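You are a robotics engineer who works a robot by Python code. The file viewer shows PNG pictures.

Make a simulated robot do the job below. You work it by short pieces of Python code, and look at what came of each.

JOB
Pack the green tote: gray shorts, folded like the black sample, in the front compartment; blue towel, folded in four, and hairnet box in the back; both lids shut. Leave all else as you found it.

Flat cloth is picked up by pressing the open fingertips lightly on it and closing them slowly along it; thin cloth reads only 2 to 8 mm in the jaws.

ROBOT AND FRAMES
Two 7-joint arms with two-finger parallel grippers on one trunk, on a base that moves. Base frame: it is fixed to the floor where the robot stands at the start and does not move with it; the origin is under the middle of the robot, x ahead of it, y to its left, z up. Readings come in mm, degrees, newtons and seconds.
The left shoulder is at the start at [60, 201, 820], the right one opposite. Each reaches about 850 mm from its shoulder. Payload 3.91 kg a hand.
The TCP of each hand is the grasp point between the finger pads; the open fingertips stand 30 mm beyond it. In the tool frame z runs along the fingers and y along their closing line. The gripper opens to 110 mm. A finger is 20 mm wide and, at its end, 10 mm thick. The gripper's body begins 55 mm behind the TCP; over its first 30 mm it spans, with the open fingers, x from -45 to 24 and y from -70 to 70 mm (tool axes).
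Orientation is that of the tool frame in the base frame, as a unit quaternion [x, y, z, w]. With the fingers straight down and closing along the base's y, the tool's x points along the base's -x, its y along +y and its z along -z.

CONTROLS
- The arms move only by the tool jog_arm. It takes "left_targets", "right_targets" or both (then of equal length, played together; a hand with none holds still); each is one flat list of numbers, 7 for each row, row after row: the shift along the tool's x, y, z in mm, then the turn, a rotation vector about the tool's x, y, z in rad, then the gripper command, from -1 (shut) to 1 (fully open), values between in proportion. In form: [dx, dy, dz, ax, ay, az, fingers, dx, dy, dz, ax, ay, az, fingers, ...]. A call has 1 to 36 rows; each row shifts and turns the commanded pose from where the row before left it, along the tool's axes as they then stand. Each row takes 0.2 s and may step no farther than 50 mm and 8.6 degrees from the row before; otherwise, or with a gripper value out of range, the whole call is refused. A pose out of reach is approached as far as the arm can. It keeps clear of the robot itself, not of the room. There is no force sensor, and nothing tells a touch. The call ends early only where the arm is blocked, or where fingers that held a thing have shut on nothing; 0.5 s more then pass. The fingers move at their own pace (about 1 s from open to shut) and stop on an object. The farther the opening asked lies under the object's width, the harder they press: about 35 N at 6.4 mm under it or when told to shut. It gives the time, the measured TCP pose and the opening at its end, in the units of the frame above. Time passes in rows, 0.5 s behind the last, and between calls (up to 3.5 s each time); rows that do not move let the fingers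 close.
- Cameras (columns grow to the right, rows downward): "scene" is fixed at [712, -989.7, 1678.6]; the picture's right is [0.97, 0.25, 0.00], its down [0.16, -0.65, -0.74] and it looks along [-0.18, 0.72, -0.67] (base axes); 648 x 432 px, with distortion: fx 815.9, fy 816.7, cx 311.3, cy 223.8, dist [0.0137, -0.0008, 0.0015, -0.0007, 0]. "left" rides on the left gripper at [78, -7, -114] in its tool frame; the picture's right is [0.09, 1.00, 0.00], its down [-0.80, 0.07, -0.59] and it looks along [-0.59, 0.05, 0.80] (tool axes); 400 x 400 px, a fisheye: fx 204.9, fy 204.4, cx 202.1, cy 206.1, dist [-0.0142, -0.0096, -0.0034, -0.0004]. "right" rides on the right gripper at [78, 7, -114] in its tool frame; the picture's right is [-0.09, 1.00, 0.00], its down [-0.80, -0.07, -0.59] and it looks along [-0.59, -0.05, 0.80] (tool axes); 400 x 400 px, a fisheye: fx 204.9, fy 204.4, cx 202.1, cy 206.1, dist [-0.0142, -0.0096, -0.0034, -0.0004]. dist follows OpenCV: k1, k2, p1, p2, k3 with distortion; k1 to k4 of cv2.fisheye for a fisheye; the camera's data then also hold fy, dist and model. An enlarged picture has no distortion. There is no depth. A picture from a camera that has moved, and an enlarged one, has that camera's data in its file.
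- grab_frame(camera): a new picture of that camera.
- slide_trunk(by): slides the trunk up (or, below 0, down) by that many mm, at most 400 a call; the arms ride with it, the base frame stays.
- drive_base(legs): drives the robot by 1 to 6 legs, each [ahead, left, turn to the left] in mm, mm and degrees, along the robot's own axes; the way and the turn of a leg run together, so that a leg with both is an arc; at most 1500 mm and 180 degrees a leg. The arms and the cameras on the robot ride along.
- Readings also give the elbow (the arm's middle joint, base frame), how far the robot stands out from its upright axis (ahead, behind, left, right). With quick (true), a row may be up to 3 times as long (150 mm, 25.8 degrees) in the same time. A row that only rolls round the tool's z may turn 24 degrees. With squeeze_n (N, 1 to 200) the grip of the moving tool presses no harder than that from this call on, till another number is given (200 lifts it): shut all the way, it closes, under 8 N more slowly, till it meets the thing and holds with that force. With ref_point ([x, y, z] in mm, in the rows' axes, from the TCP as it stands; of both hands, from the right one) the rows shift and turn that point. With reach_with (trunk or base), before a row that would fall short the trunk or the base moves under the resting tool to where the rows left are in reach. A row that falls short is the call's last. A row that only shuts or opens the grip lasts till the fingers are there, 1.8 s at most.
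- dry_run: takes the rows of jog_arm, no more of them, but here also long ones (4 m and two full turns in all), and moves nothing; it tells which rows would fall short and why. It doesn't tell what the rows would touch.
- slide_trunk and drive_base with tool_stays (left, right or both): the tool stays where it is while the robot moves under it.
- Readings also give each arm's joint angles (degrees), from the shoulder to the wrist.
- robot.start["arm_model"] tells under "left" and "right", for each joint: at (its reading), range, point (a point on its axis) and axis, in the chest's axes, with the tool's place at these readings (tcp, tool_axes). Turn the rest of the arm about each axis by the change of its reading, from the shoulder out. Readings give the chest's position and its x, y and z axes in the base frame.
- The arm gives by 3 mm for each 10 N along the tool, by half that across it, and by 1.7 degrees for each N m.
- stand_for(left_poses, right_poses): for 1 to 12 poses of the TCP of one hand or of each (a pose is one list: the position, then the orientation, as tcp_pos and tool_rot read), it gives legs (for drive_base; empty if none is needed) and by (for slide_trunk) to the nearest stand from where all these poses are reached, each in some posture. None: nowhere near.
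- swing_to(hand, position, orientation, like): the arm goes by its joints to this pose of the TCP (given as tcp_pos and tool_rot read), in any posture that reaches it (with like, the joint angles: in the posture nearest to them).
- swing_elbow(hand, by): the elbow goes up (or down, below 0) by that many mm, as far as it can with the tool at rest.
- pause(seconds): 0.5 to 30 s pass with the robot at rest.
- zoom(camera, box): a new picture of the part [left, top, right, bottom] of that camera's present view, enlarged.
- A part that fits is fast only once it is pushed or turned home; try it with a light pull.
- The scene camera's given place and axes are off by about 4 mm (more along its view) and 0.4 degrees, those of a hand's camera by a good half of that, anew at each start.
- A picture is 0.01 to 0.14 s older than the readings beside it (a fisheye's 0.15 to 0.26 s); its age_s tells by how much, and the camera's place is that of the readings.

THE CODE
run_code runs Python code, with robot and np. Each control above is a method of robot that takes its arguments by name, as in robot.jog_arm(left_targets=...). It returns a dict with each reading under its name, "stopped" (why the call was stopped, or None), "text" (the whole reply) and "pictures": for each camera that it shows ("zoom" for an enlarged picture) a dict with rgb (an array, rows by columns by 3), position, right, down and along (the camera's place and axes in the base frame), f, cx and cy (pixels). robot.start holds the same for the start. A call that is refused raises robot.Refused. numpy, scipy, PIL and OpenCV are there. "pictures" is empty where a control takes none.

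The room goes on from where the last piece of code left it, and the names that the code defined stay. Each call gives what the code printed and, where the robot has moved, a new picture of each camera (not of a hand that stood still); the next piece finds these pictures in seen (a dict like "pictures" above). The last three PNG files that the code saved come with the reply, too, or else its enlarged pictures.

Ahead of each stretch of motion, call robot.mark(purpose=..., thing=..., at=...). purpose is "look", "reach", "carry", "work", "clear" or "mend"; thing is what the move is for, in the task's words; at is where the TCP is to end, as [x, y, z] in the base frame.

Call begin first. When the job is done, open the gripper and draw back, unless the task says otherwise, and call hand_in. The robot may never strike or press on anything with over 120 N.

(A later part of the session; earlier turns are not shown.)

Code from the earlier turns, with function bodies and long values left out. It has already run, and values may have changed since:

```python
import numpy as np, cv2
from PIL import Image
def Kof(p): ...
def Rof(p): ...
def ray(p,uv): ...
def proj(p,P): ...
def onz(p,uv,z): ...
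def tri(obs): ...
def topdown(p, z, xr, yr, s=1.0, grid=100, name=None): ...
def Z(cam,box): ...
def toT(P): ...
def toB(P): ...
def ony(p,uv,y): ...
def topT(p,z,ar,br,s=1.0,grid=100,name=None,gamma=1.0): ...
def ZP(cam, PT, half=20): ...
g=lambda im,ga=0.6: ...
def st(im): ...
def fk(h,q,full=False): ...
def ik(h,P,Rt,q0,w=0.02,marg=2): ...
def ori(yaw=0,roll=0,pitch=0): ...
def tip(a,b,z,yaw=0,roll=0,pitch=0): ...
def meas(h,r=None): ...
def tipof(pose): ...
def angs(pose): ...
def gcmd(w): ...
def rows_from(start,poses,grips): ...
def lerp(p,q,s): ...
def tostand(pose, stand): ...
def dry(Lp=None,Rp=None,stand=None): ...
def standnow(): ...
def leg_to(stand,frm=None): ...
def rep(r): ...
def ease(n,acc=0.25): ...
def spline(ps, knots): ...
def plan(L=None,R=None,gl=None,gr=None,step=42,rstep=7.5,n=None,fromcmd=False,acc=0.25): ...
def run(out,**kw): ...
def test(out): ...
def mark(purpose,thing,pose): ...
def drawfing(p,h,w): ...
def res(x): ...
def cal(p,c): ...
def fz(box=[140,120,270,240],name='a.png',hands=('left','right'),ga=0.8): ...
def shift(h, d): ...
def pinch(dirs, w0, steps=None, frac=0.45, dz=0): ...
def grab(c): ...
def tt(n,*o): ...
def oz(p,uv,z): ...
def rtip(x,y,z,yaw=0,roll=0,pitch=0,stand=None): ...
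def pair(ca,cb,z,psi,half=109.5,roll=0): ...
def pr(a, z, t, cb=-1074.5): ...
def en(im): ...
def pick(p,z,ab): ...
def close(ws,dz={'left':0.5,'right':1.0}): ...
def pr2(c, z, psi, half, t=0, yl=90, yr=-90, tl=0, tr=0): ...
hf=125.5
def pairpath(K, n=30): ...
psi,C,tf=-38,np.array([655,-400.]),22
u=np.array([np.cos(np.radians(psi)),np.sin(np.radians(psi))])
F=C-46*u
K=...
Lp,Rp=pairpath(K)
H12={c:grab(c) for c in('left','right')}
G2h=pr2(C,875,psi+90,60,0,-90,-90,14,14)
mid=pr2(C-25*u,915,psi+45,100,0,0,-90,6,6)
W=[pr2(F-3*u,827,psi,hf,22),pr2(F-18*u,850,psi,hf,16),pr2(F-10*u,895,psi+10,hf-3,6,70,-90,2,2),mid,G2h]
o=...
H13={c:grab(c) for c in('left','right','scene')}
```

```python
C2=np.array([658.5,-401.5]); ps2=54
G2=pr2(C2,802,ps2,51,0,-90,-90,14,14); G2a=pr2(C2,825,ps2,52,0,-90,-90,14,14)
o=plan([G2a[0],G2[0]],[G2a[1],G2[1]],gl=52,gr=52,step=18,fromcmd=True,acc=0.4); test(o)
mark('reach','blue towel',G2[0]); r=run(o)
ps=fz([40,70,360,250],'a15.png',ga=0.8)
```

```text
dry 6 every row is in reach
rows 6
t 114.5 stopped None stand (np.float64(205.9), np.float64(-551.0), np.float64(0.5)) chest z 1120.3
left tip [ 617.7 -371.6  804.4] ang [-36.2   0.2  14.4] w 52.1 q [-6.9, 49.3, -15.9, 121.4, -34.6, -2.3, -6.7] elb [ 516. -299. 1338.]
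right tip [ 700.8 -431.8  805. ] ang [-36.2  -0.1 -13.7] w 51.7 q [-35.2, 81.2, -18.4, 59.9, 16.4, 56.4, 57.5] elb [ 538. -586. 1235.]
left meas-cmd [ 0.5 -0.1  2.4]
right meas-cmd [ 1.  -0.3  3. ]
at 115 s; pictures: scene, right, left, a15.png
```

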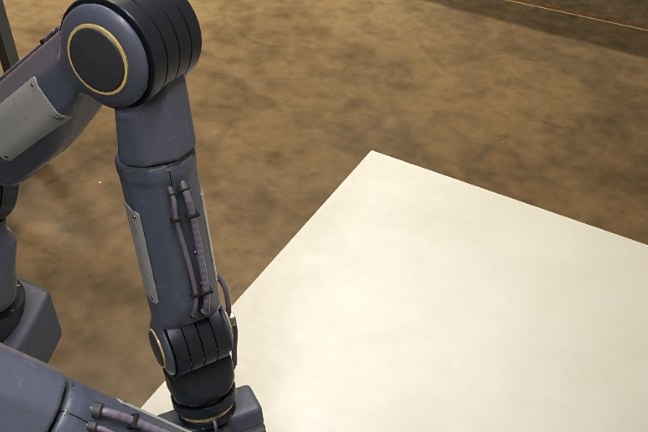

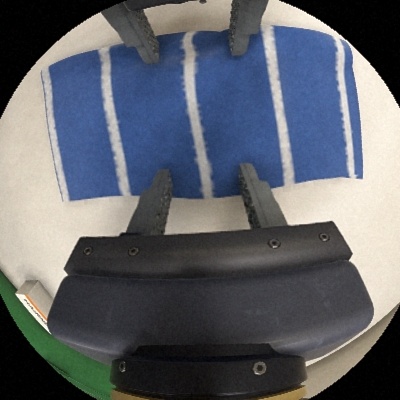

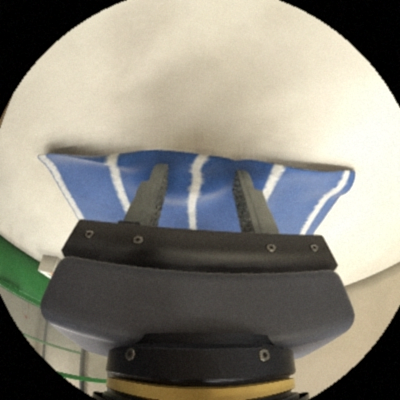

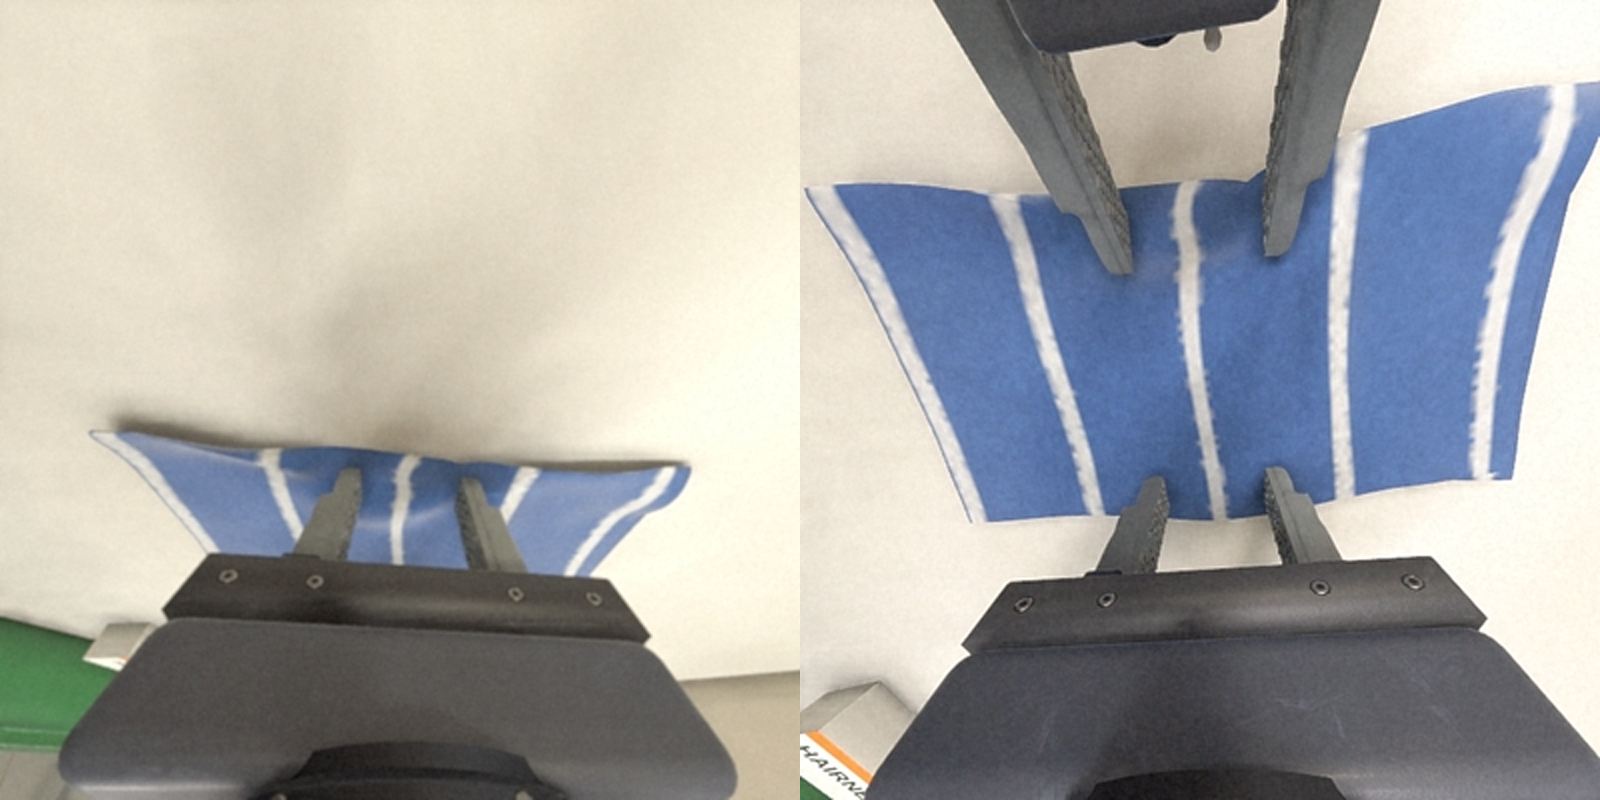

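```python
mark('work','blue towel',G2[0])
r=run(close([47,42,37,32,27,22,17,13,0,0],{'left':0,'right':0.5}))
ps=fz([60,30,350,240],'a16.png',ga=0.8)
```

```text
rows 10
t 123.1 stopped None stand (np.float64(205.9), np.float64(-551.0), np.float64(0.5)) chest z 1119.9
left tip [ 618.8 -371.   804.6] ang [-36.3   0.   14.1] w 4.4 q [-6.5, 49.1, -15.5, 121.0, -34.7, -1.5, -6.8] elb [ 515. -297. 1338.]
right tip [ 700.7 -431.8  805.1] ang [-35.7   0.3 -14.1] w 3.6 q [-34.8, 81.0, -18.0, 60.1, 16.4, 56.3, 56.7] elb [ 539. -587. 1235.]
left meas-cmd [1.5 0.5 2.6]
right meas-cmd [ 0.9 -0.3  2.6]
at 123 s; pictures: scene, right, left, a16.png
```

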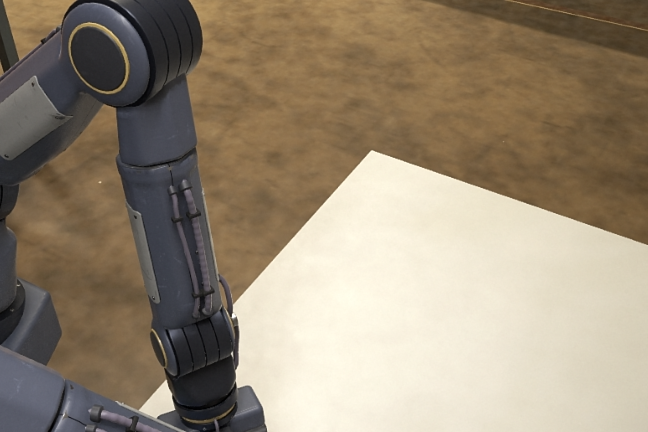

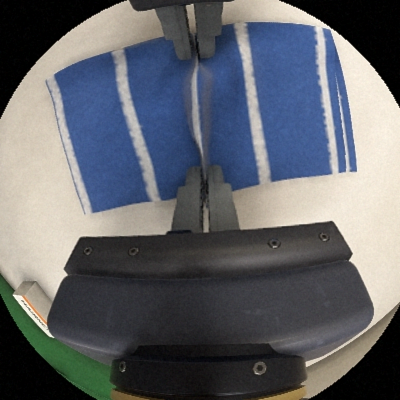

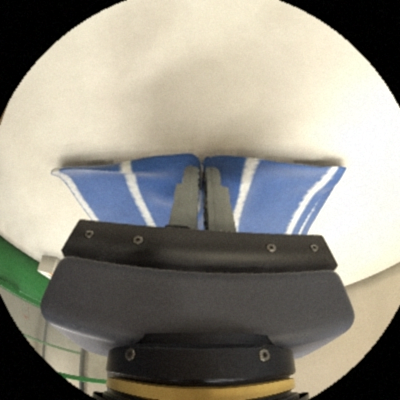

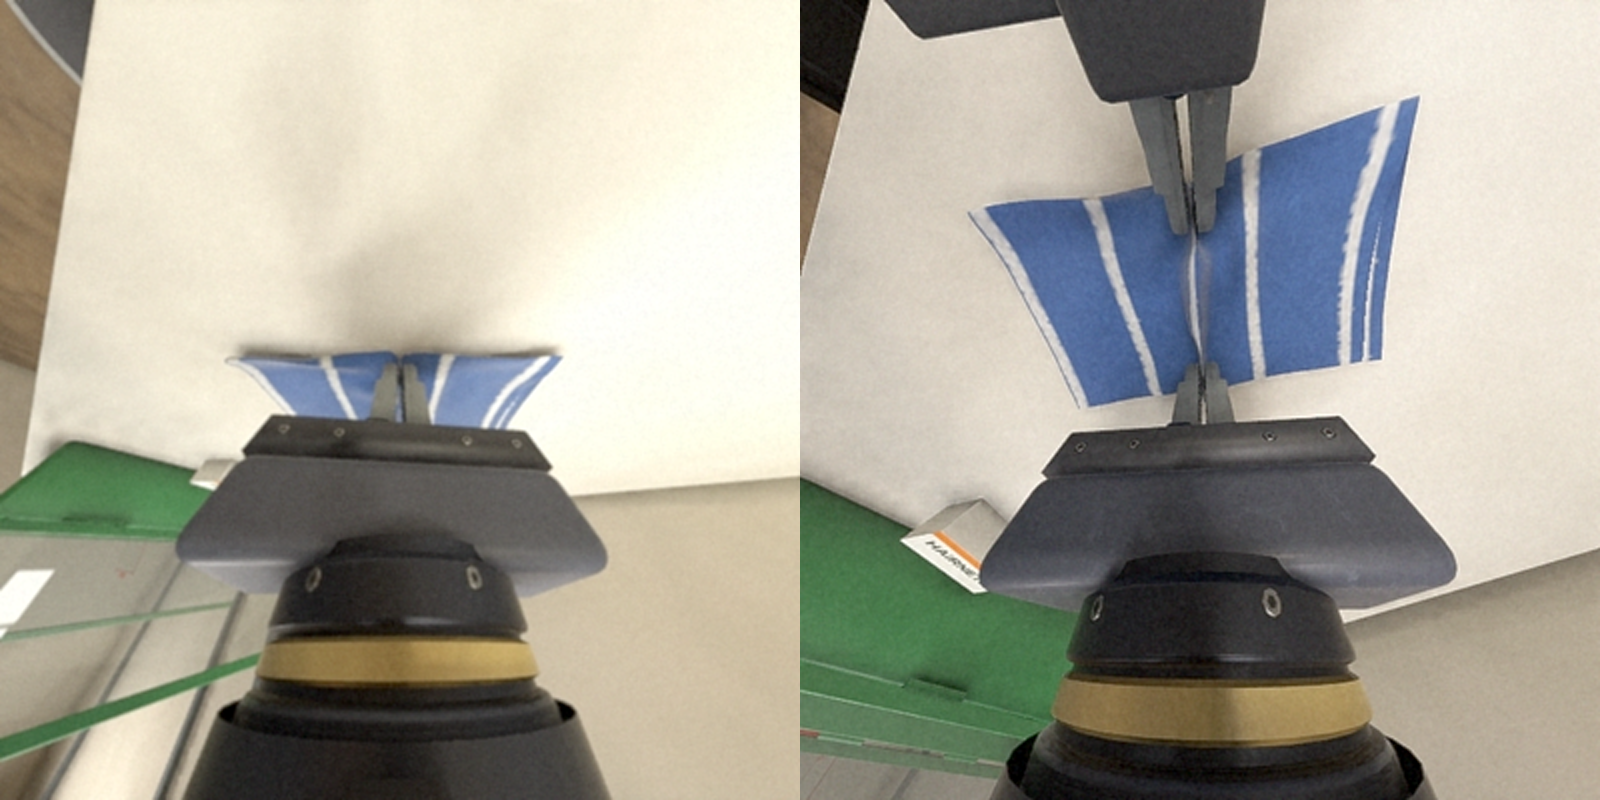

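```python
o=plan([shift('left',[0,0,55])],[shift('right',[0,0,55])],step=13,fromcmd=True)
mark('carry','blue towel',o['left'][2][-1]); r=run(o)
ps=fz([90,30,320,240],'a17.png',ga=0.8)
```

```text
rows 5
t 124.7 stopped None stand (np.float64(205.9), np.float64(-551.0), np.float64(0.5)) chest z 1119.8
left tip [ 618.  -370.5  856.7] ang [-36.2  -0.1  13.9] w 2.1 q [-4.9, 38.5, -10.0, 123.2, -34.1, 8.4, -7.8] elb [ 471. -273. 1375.]
right tip [ 700.8 -432.2  857.9] ang [-35.8   0.1 -14.1] w 3.4 q [-36.9, 74.9, -18.6, 62.2, 15.7, 60.5, 58.1] elb [ 526. -595. 1270.]
left meas-cmd [ 0.7  1.  -0.3]
right meas-cmd [ 1.1 -0.7  0.4]
at 125 s; pictures: scene, right, left, a17.png
```

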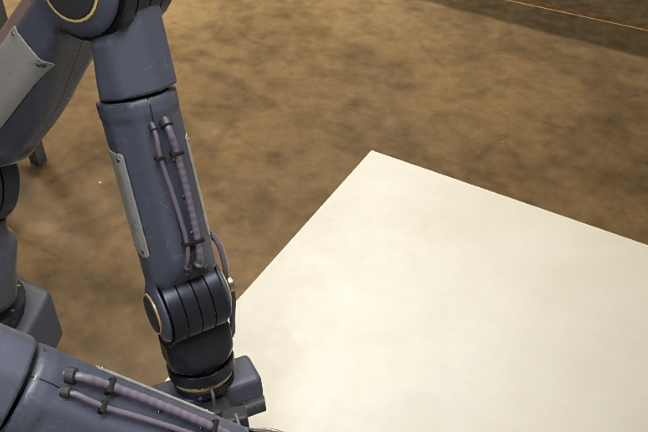

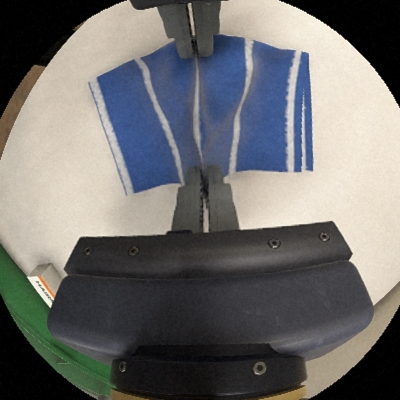

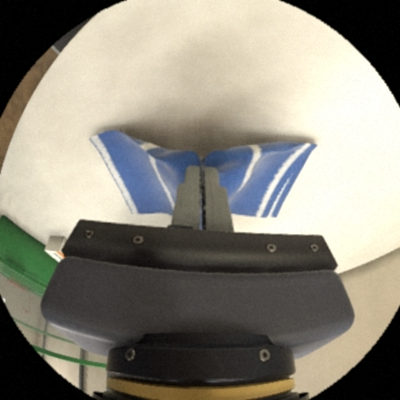

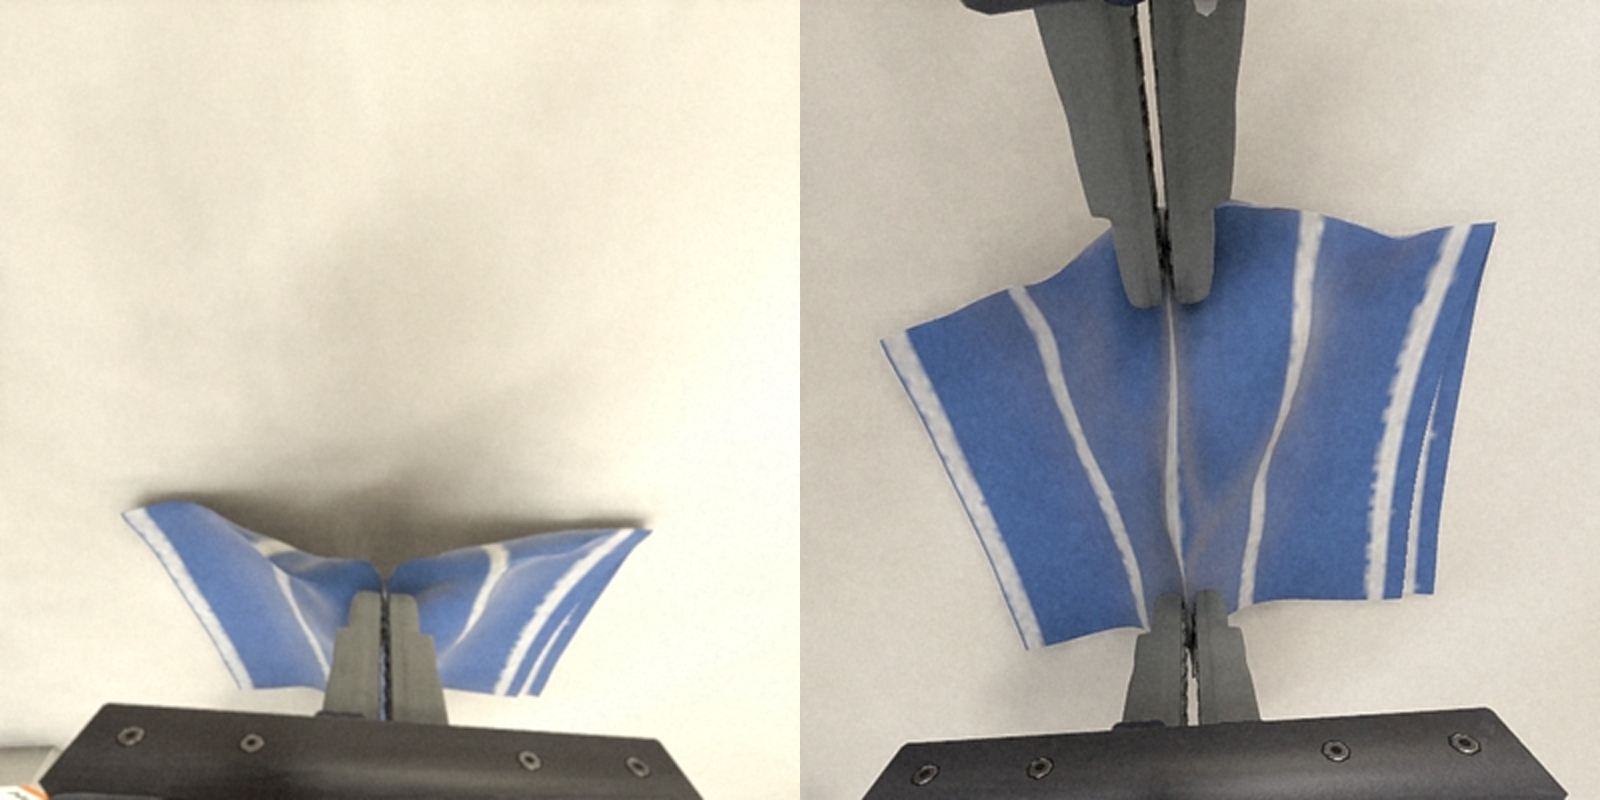

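```python
K=[[658.5,-401.5,857,54,51,0,-90,-90,14,14],[658.5,-401.5,950,54,51,0,-90,-90,14,14],[675,-480,1110,28,51,6,-90,-90,14,14],[720,-590,1262,0,51,16,-90,-90,14,14]]
Lp,Rp=pairpath(K); o=plan(Lp,Rp,step=30,rstep=6,fromcmd=True); test(o)
cb=-1105
KK=[(900,1180,30),(1012,1000,40),(1012,945,40),(985,912,38),(935,868,30),(888,828,20)]
PP=[pr2((a_,cb),z_,0,51,t_,-90,-90,14,14) for a_,z_,t_ in KK]
print(dry([p[0] for p in PP],[p[1] for p in PP],(208,-1070,0)))
```

```text
dry 18 every row is in reach
every row is in reach
at 125 s; pictures: scene
```

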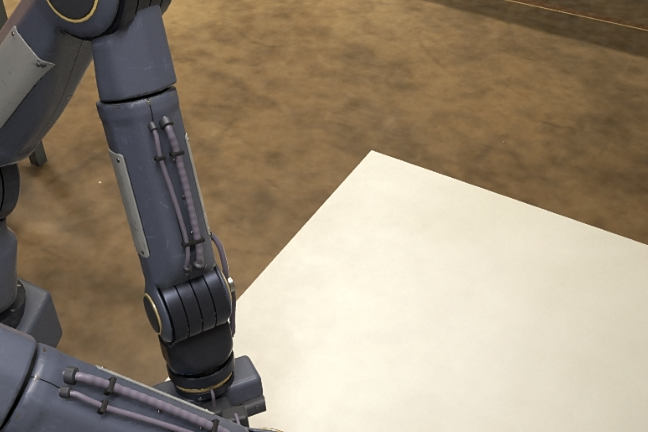

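```python
mark('carry','blue towel',Lp[-1]); r=run(o)
ps=fz([110,40,300,230],'a18.png',ga=0.8)
```

```text
rows 18
t 129.4 stopped None stand (np.float64(205.9), np.float64(-551.0), np.float64(0.5)) chest z 1119.7
left tip [ 719.1 -538.3 1261.6] ang [-90.1  16.1  14.1] w 2.1 q [-18.3, 28.2, 24.6, 64.9, -25.4, 80.6, -53.9] elb [ 414. -293. 1417.]
right tip [ 720.  -641.  1261.8] ang [-90.3  16.2 -14. ] w 3.4 q [-51.6, 23.2, -42.2, 70.1, 6.3, 77.8, 99.3] elb [ 350. -759. 1448.]
left meas-cmd [-0.9  0.7 -0.4]
right meas-cmd [-0.   0.  -0.2]
at 130 s; pictures: scene, right, left, a18.png
```

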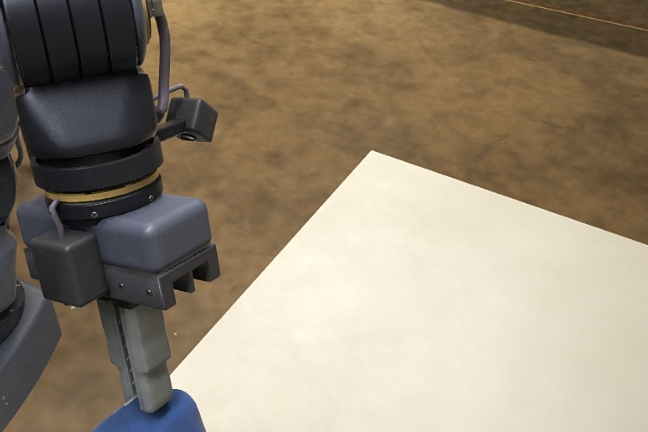

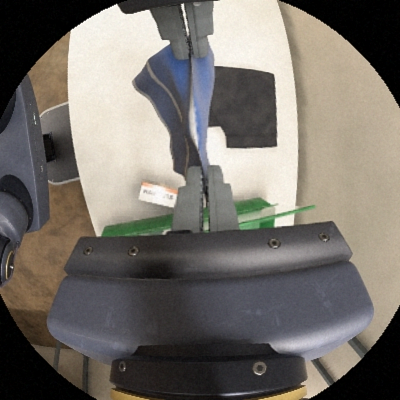

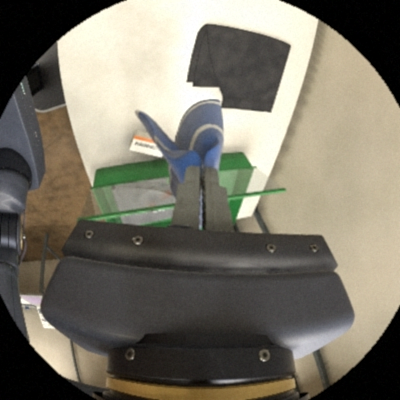

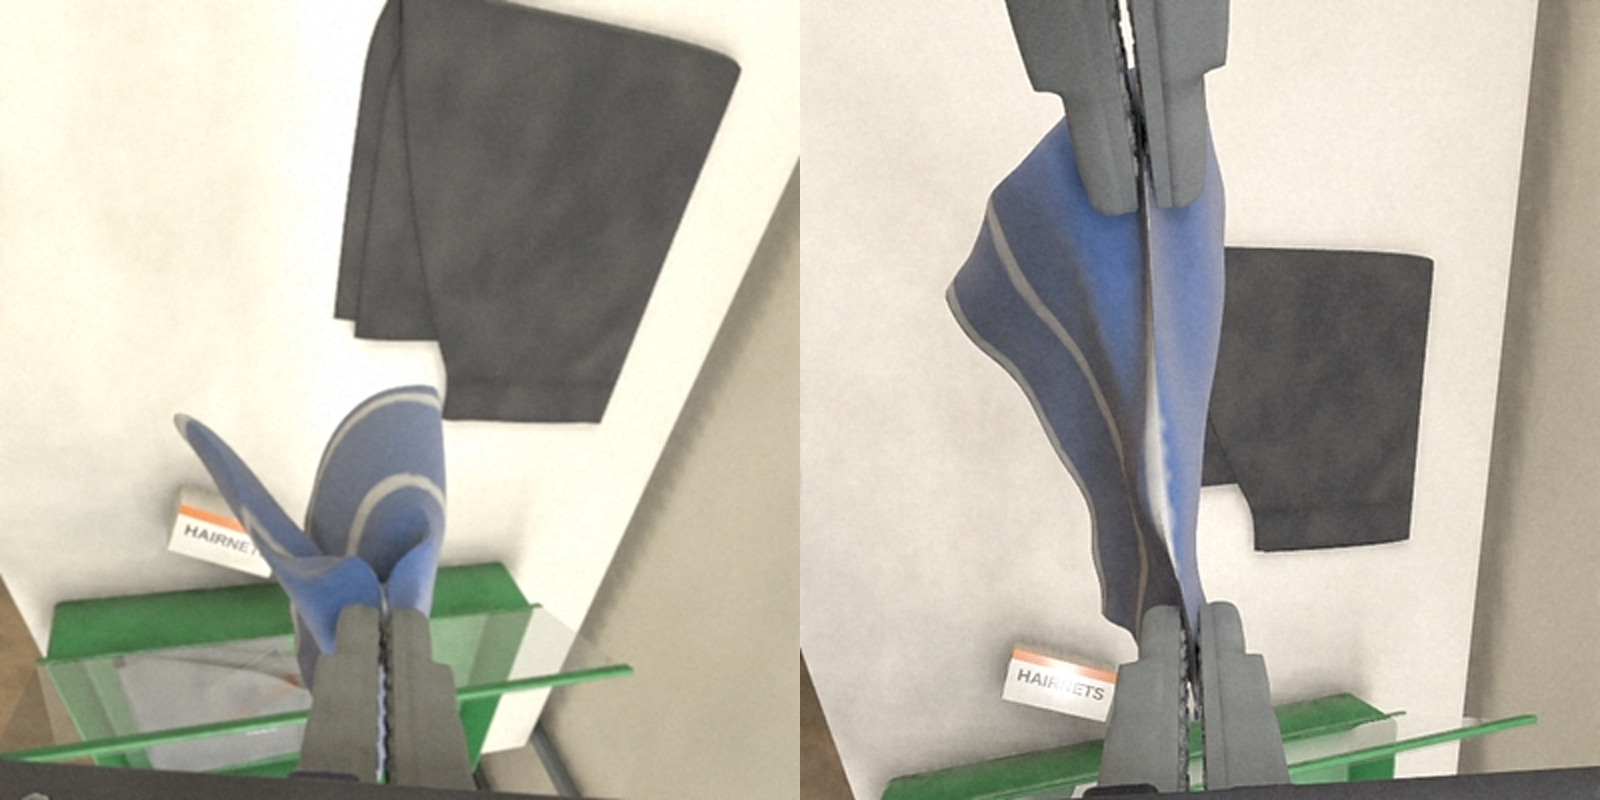

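```python
mark('carry','blue towel',PP[-1][0])
r=robot.drive_base(legs=[leg_to((208,-1066,0))]); rep(r)
m=(tipof(meas('left'))+tipof(meas('right')))/2; print(m)
K=[[m[0],m[1],m[2],0,51,16,-90,-90,14,14],[900,cb,1150,0,51,30,-90,-90,14,14],[1008,cb,1000,0,51,42,-90,-90,14,14],[1014,cb,965,0,51,44,-90,-90,14,14]]
Lp,Rp=pairpath(K); o=plan(Lp,Rp,step=28,rstep=6); test(o)
```

```text
t 133.0 stopped None stand (np.float64(209.8), np.float64(-1051.3), np.float64(1.1)) chest z 1119.7
left tip [  727.9 -1035.7  1261.6] ang [-89.7  16.1  14.1] w 2.1 q [-18.4, 28.4, 24.5, 64.7, -25.5, 80.7, -53.9] elb [ 420. -792. 1417.]
right tip [  728.4 -1137.9  1262. ] ang [-89.7  16.  -13.9] w 3.4 q [-51.5, 23.2, -42.2, 70.0, 6.3, 78.1, 99.2] elb [  360. -1259.  1448.]
[  728.1661634  -1086.7580948   1261.82502764]
dry 17 every row is in reach
at 133 s; pictures: scene, right, left
```

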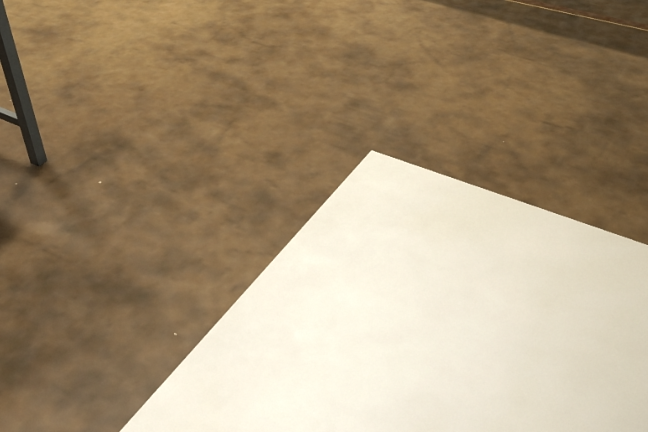

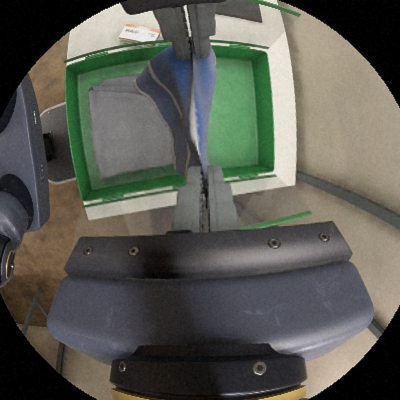

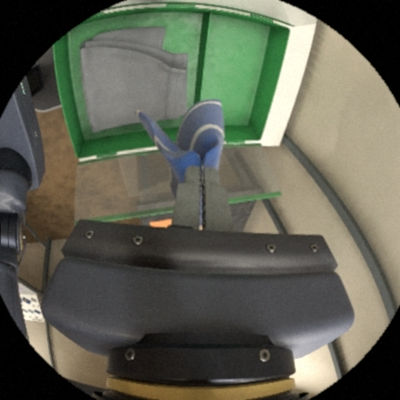

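```python
K=[[m[0],m[1],m[2],0,51,16,-90,-90,14,14],[890,cb,1170,0,51,30,-90,-90,14,14],[1000,cb,1055,0,51,44,-90,-90,14,14]]
Lp,Rp=pairpath(K); o=plan(Lp,Rp,step=28,rstep=6); test(o); r=run(o)
ps=fz([90,40,300,240],'a19.png',ga=0.8); ps=[cal(p,c) for p,c in zip(ps,('left','right'))]
```

```text
dry 14 every row is in reach
rows 14
t 136.4 stopped None stand (np.float64(209.8), np.float64(-1051.3), np.float64(1.1)) chest z 1119.7
left tip [  999.9 -1053.5  1054.8] ang [-90.1  43.9  13.8] w 2.1 q [-12.7, 64.3, 14.0, 46.7, -42.2, 33.9, -62.3] elb [ 566. -856. 1281.]
right tip [  999.6 -1155.6  1054.9] ang [-90.2  43.8 -14.3] w 3.4 q [-17.4, 56.2, -24.8, 57.0, 25.3, 28.0, 70.6] elb [  545. -1233.  1326.]
left meas-cmd [-0.1  0.5 -0.2]
right meas-cmd [-0.4  0.4 -0.1]
at 137 s; pictures: scene, right, left, a19.png
```

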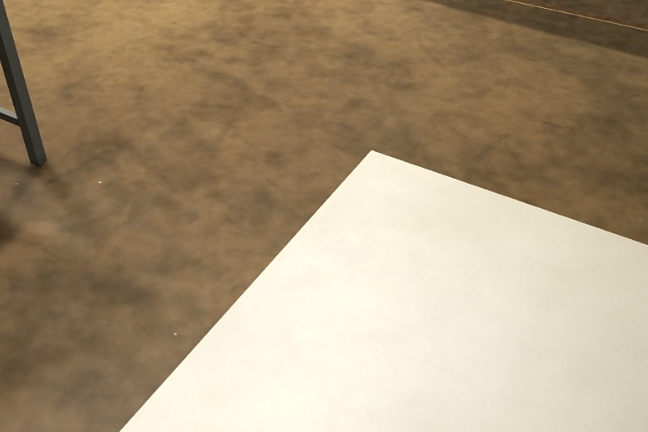

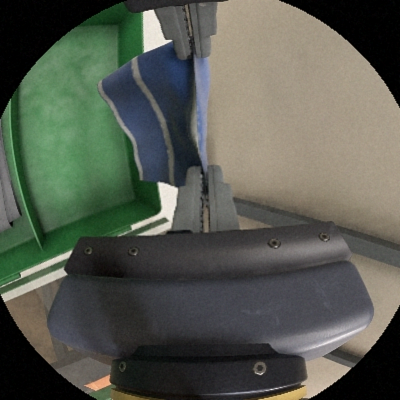

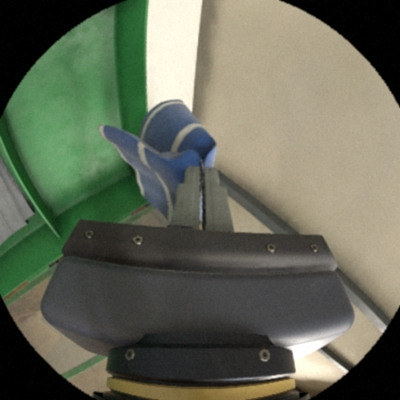

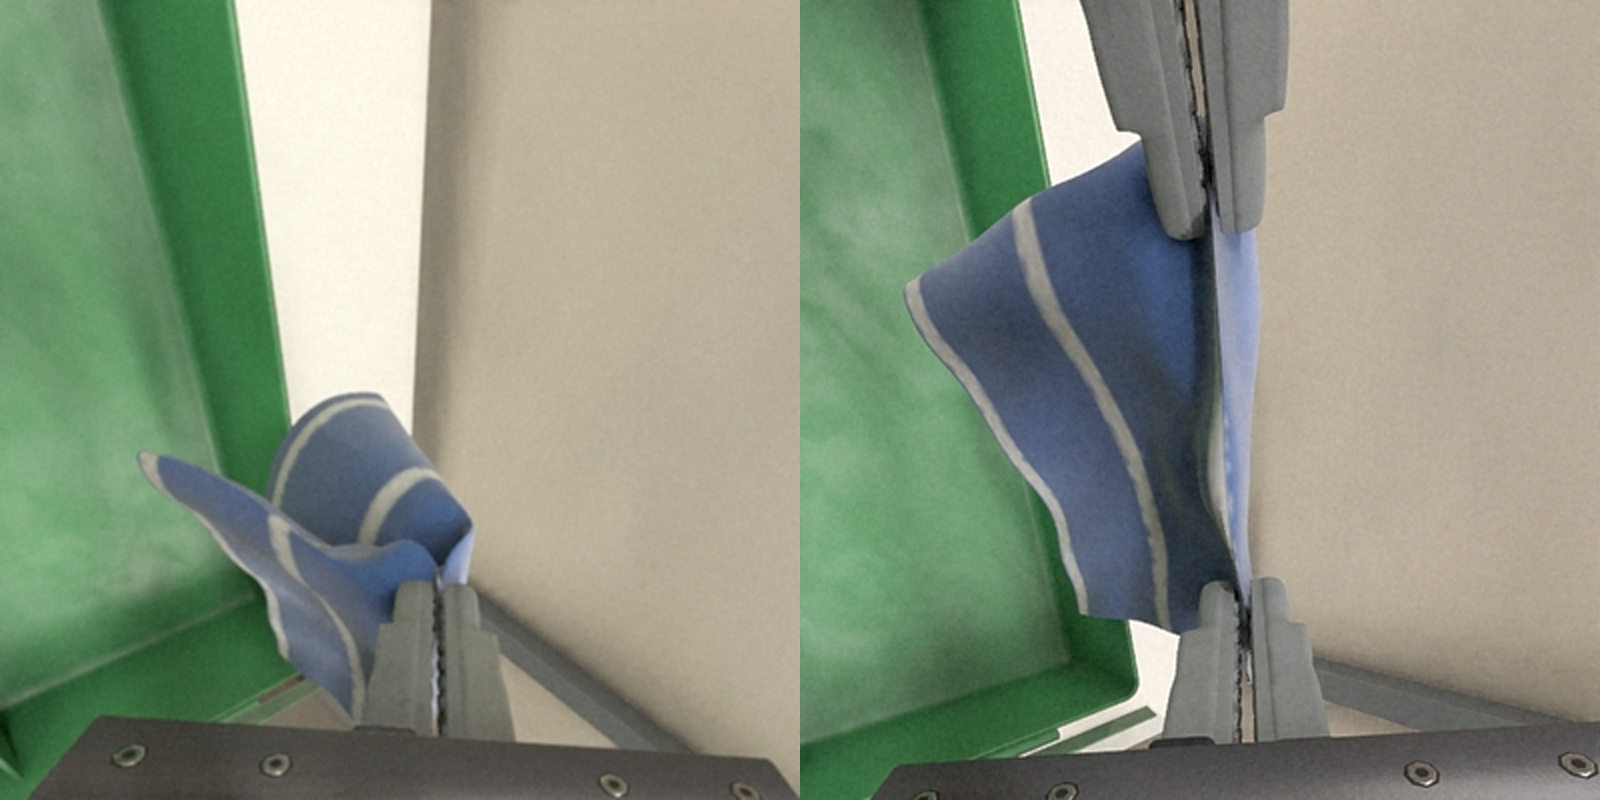

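```python
def t2x(n,ul,ur):
    X,e=tri([(ps[0],(np.array(ul)+.5)/2-.5),(ps[1],(np.array(ur)+.5)/2-.5)]); print(n,toT(X).round(),e)
t2x('near half, fold corner',(138,457),(104,288))
t2x('near half, free corner',(288,662),(281,613))
t2x('near stripe fold end',(272,516),(220,204))
# far half corner: only left camera; points on ray at cloth length from the left tip
TL=tipof(meas('left'))
for n,uv in(('far tube far',(380,394)),('far tube near',(290,425))):
    d=ray(ps[0],[(np.array(uv)+.5)/2-.5])[0]; ts=np.arange(150,350,1.); X=toT(ps[0]['position']+ts[:,None]*d); dd=np.linalg.norm(X-TL,axis=1); i=np.argmin(np.abs(dd-128)+1000*(ts<ts[np.argmin(dd)])); print(n,X[i].round())
```

```text
near half, fold corner [  959. -1045.   934.] [0.2, 0.2]
near half, free corner [  992. -1169.   949.] [0.6, 0.6]
near stripe fold end [  977. -1041.  1000.] [0.3, 0.3]
far tube far [ 1065. -1039.   945.]
far tube near [ 1026. -1050.   930.]
at 137 s; pictures: none, as the robot has not moved
```

```python
def kk(a_,z_,t_,b_=cb): return [a_,b_,z_,0,51,t_,-90,-90,14,14]
K1=[kk(1000,1055,44),kk(1070,1048,62,-1098),kk(1084,1020,66,-1095),kk(1080,996,66,-1095),kk(1040,975,58,-1098),kk(995,938,48,-1102)]
K2=[kk(995,938,48,-1102),kk(945,886,35),kk(893,828,16)]
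Lp,Rp=pairpath(K1+K2[1:],40); o=plan(Lp,Rp,step=20,rstep=6,fromcmd=True); test(o)
Lp,Rp=pairpath(K1); o=plan(Lp,Rp,step=20,rstep=6,fromcmd=True); test(o)
```

```text
dry 20 every row is in reach
dry 13 every row is in reach
at 137 s; pictures: scene
```

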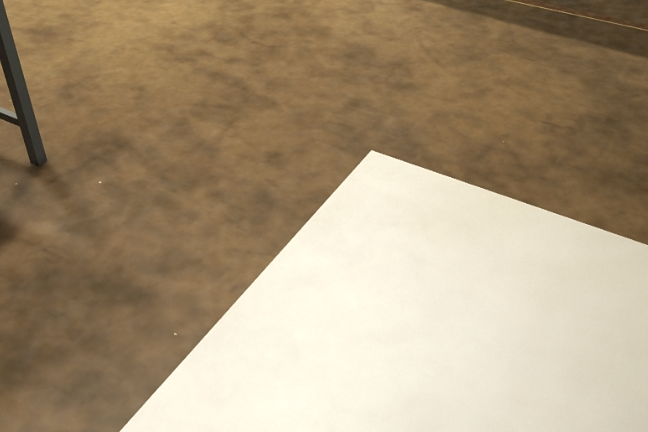

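```python
r=run(o)
ps=fz([70,30,330,240],'a20.png',ga=0.8); ps=[cal(p,c) for p,c in zip(ps,('left','right'))]
```

```text
rows 13
t 140.2 stopped None stand (np.float64(209.8), np.float64(-1051.3), np.float64(1.1)) chest z 1119.7
left tip [  995.5 -1051.4   938.6] ang [-89.7  48.1  14.2] w 2.1 q [-15.0, 70.9, -2.1, 56.5, -46.2, 10.8, -48.3] elb [ 578. -882. 1252.]
right tip [  995.1 -1152.8   937.9] ang [-89.8  48.  -13.8] w 3.4 q [-7.1, 63.0, -9.5, 65.2, 30.5, 6.3, 53.5] elb [  576. -1264.  1277.]
left meas-cmd [ 0.5 -0.4  0.6]
right meas-cmd [ 0.1  0.2 -0.1]
at 140 s; pictures: scene, right, left, a20.png
```

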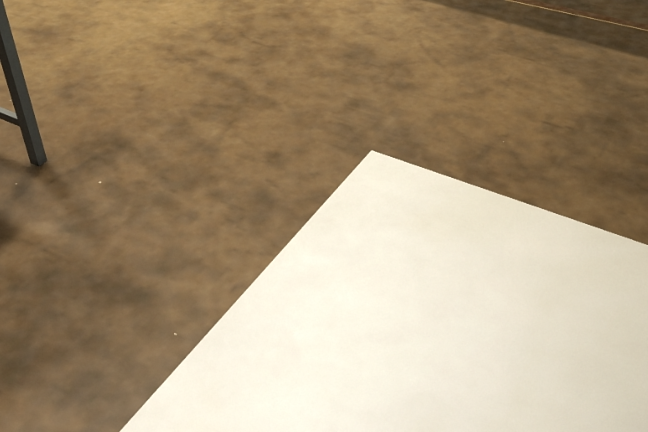

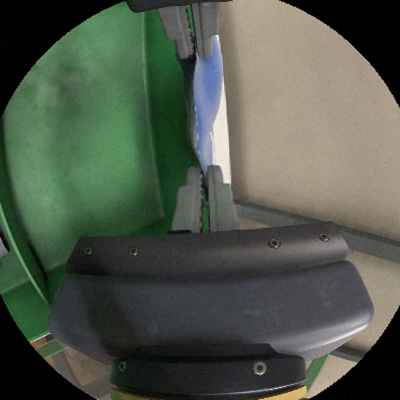

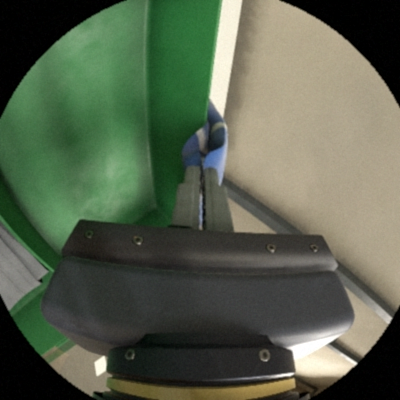

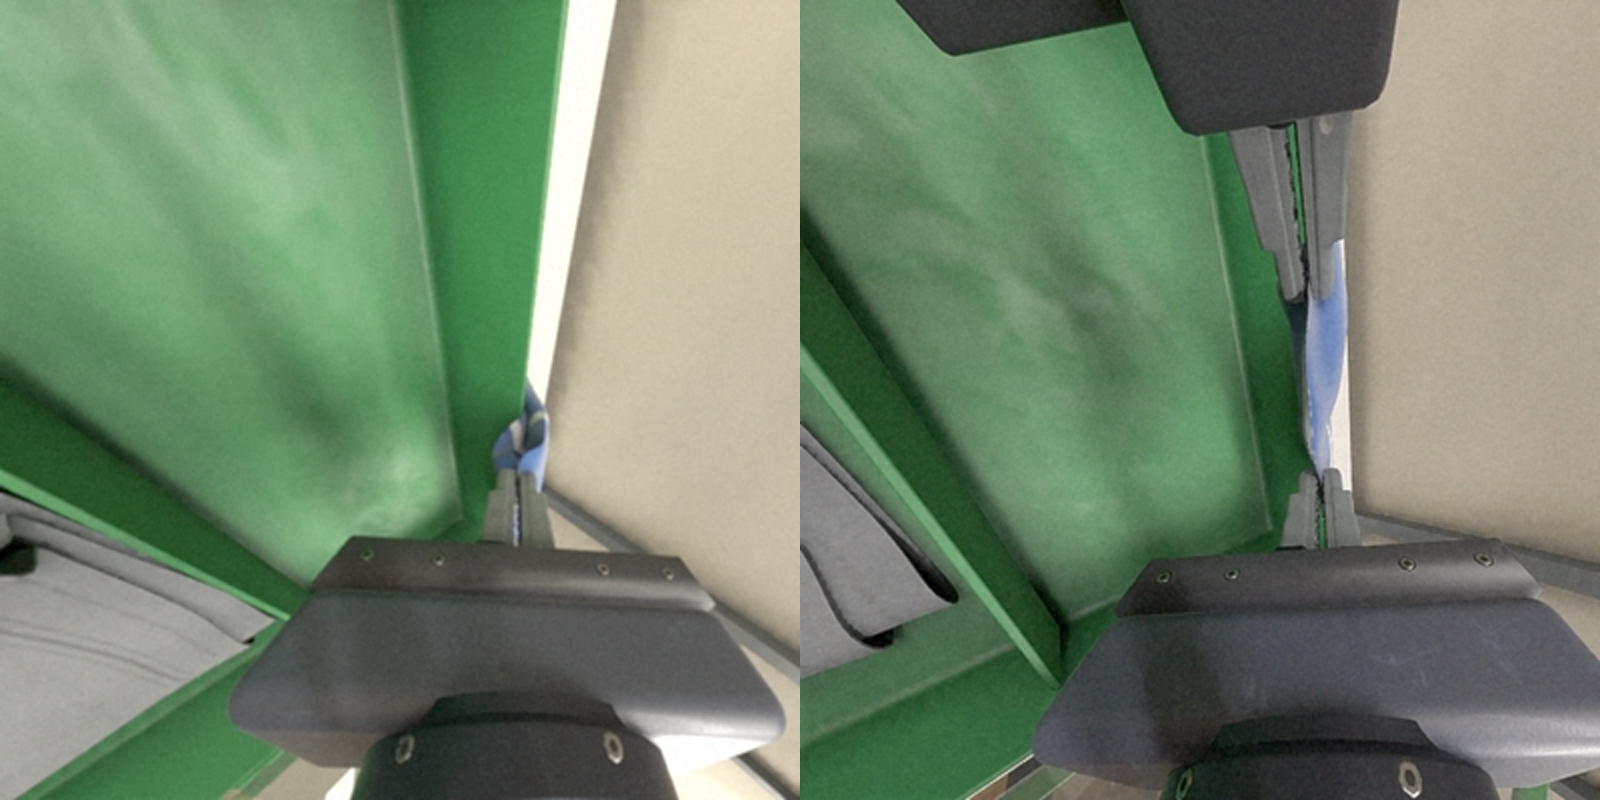

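```python
K2=[kk(995,938,48,-1102),kk(962,884,35),kk(930,847,25),kk(893,827,16)]
Lp,Rp=pairpath(K2); o=plan(Lp,Rp,step=16,rstep=6,fromcmd=True); test(o); r=run(o)
ps=fz([110,20,370,240],'a21.png',ga=0.8)
H14={c:grab(c) for c in('left','right')}
Image.fromarray(np.hstack([topT(H14[c],807,(800,1080),(-1260,-940),2.5,grid=50) for c in('left','right')])).save('d21.png')
```

```text
dry 10 every row is in reach
rows 10
t 142.9 stopped None stand (np.float64(209.8), np.float64(-1051.3), np.float64(1.1)) chest z 1119.7
left tip [  893.7 -1054.1   827.3] ang [-90.2  15.8  14. ] w 2.1 q [-5.8, 77.9, 16.0, 52.4, -35.7, 40.7, -63.2] elb [ 597. -849. 1198.]
right tip [  893.3 -1155.8   826.8] ang [-90.   15.8 -13.9] w 3.4 q [-13.0, 71.0, -26.1, 62.2, 29.5, 36.4, 71.5] elb [  588. -1216.  1248.]
left meas-cmd [ 0.7 -0.1  0.3]
right meas-cmd [ 0.3  0.2 -0.2]
at 143 s; pictures: scene, right, left, a21.png, d21.png
```

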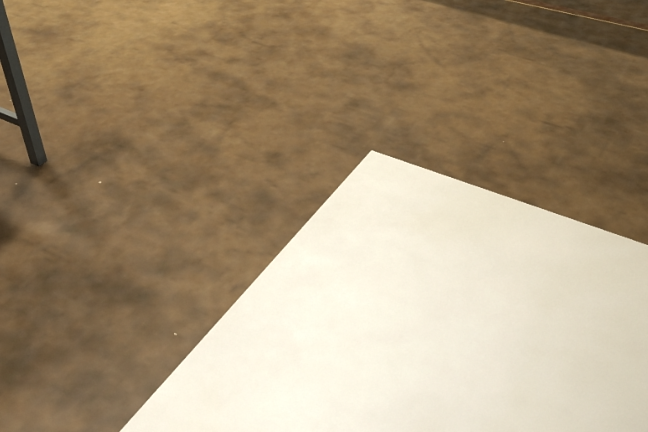

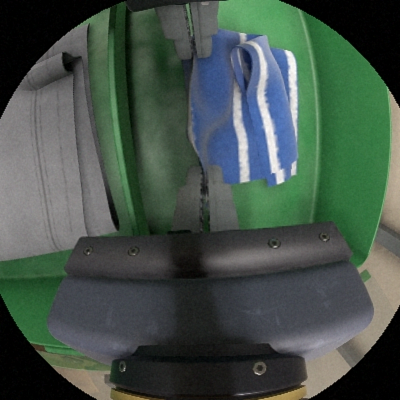

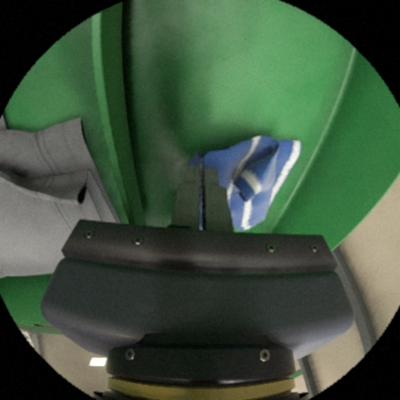

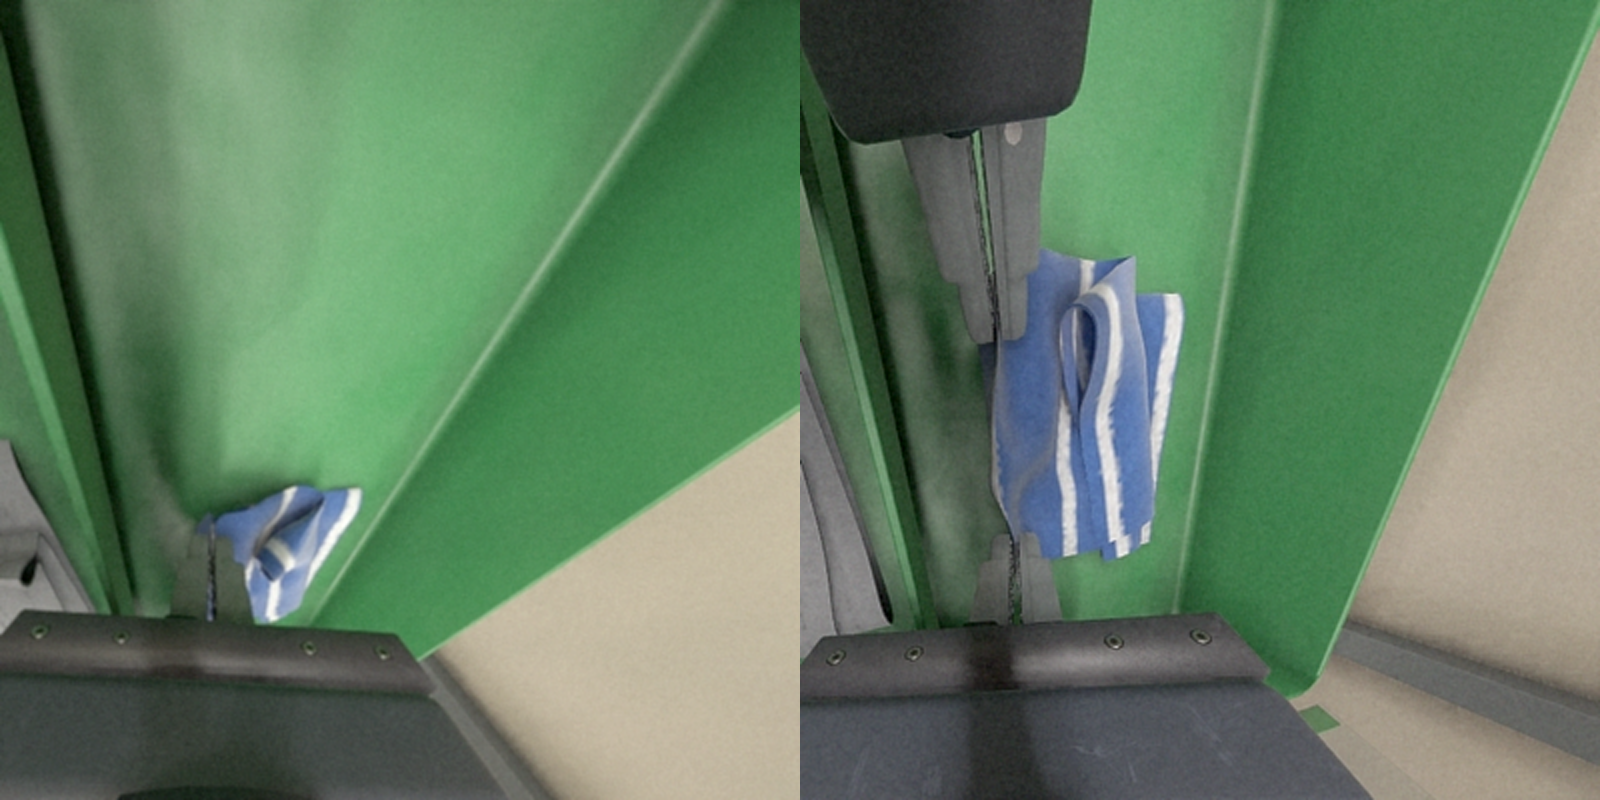

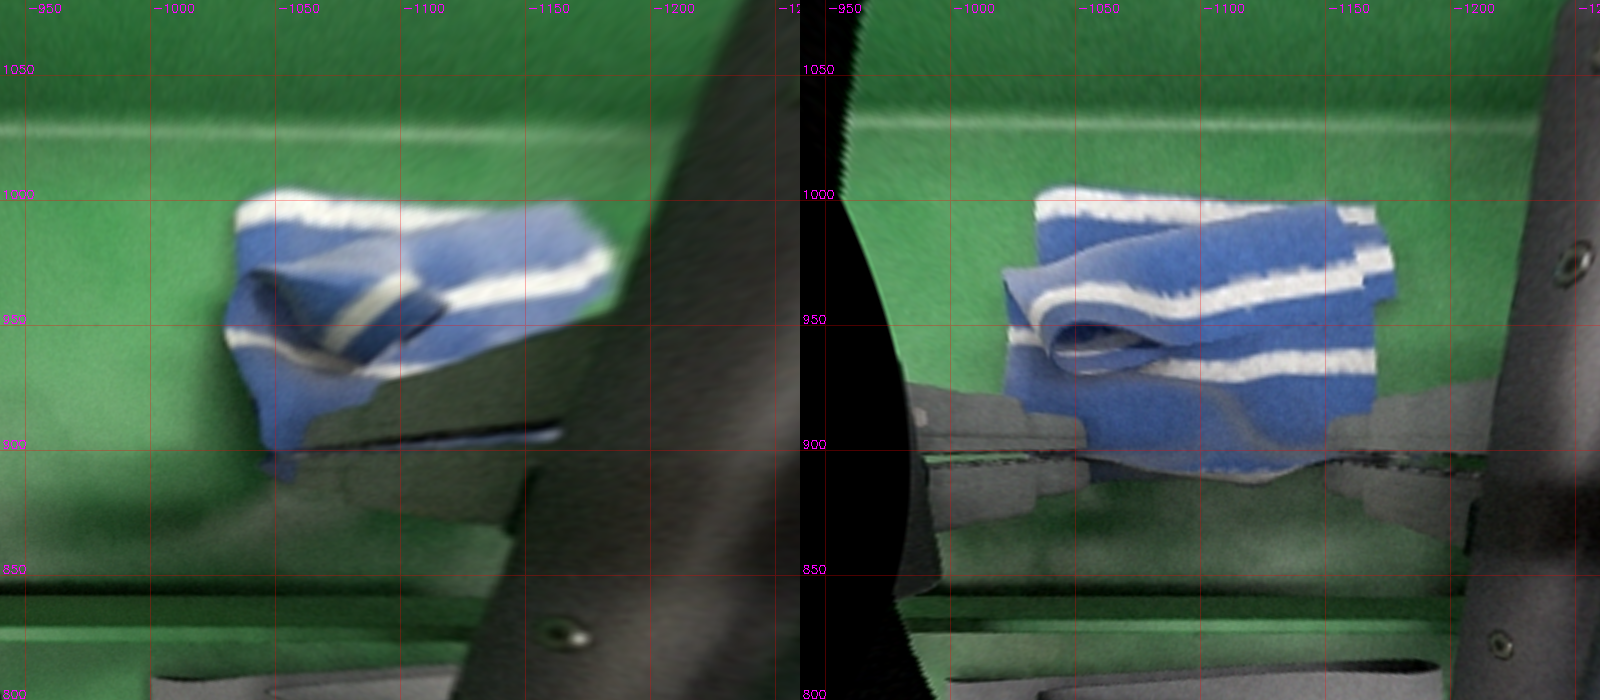

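```python
K3=[kk(893,827,16),kk(915,870,24),kk(945,930,34)]
Lp,Rp=pairpath(K3); o=plan(Lp,Rp,step=18,rstep=6,fromcmd=True); test(o)
mark('mend','blue towel',Lp[-1]); r=run(o)
ps=fz([110,50,310,240],'a22.png',ga=0.8); ps=[cal(p,c) for p,c in zip(ps,('left','right'))]
```

```text
dry 7 every row is in reach
rows 7
t 145.2 stopped None stand (np.float64(209.8), np.float64(-1051.3), np.float64(1.1)) chest z 1119.6
left tip [  945.5 -1053.7   930. ] ang [-90.2  33.9  13.9] w 2.1 q [-10.0, 67.7, 11.5, 59.0, -43.3, 27.9, -56.0] elb [ 577. -849. 1259.]
right tip [  944.8 -1155.4   929.9] ang [-90.   33.9 -14.1] w 3.4 q [-14.8, 60.5, -22.6, 68.0, 30.4, 22.7, 64.8] elb [  560. -1232.  1302.]
left meas-cmd [0.5 0.3 0. ]
right meas-cmd [-0.2  0.6 -0.1]
at 145 s; pictures: scene, right, left, a22.png
```

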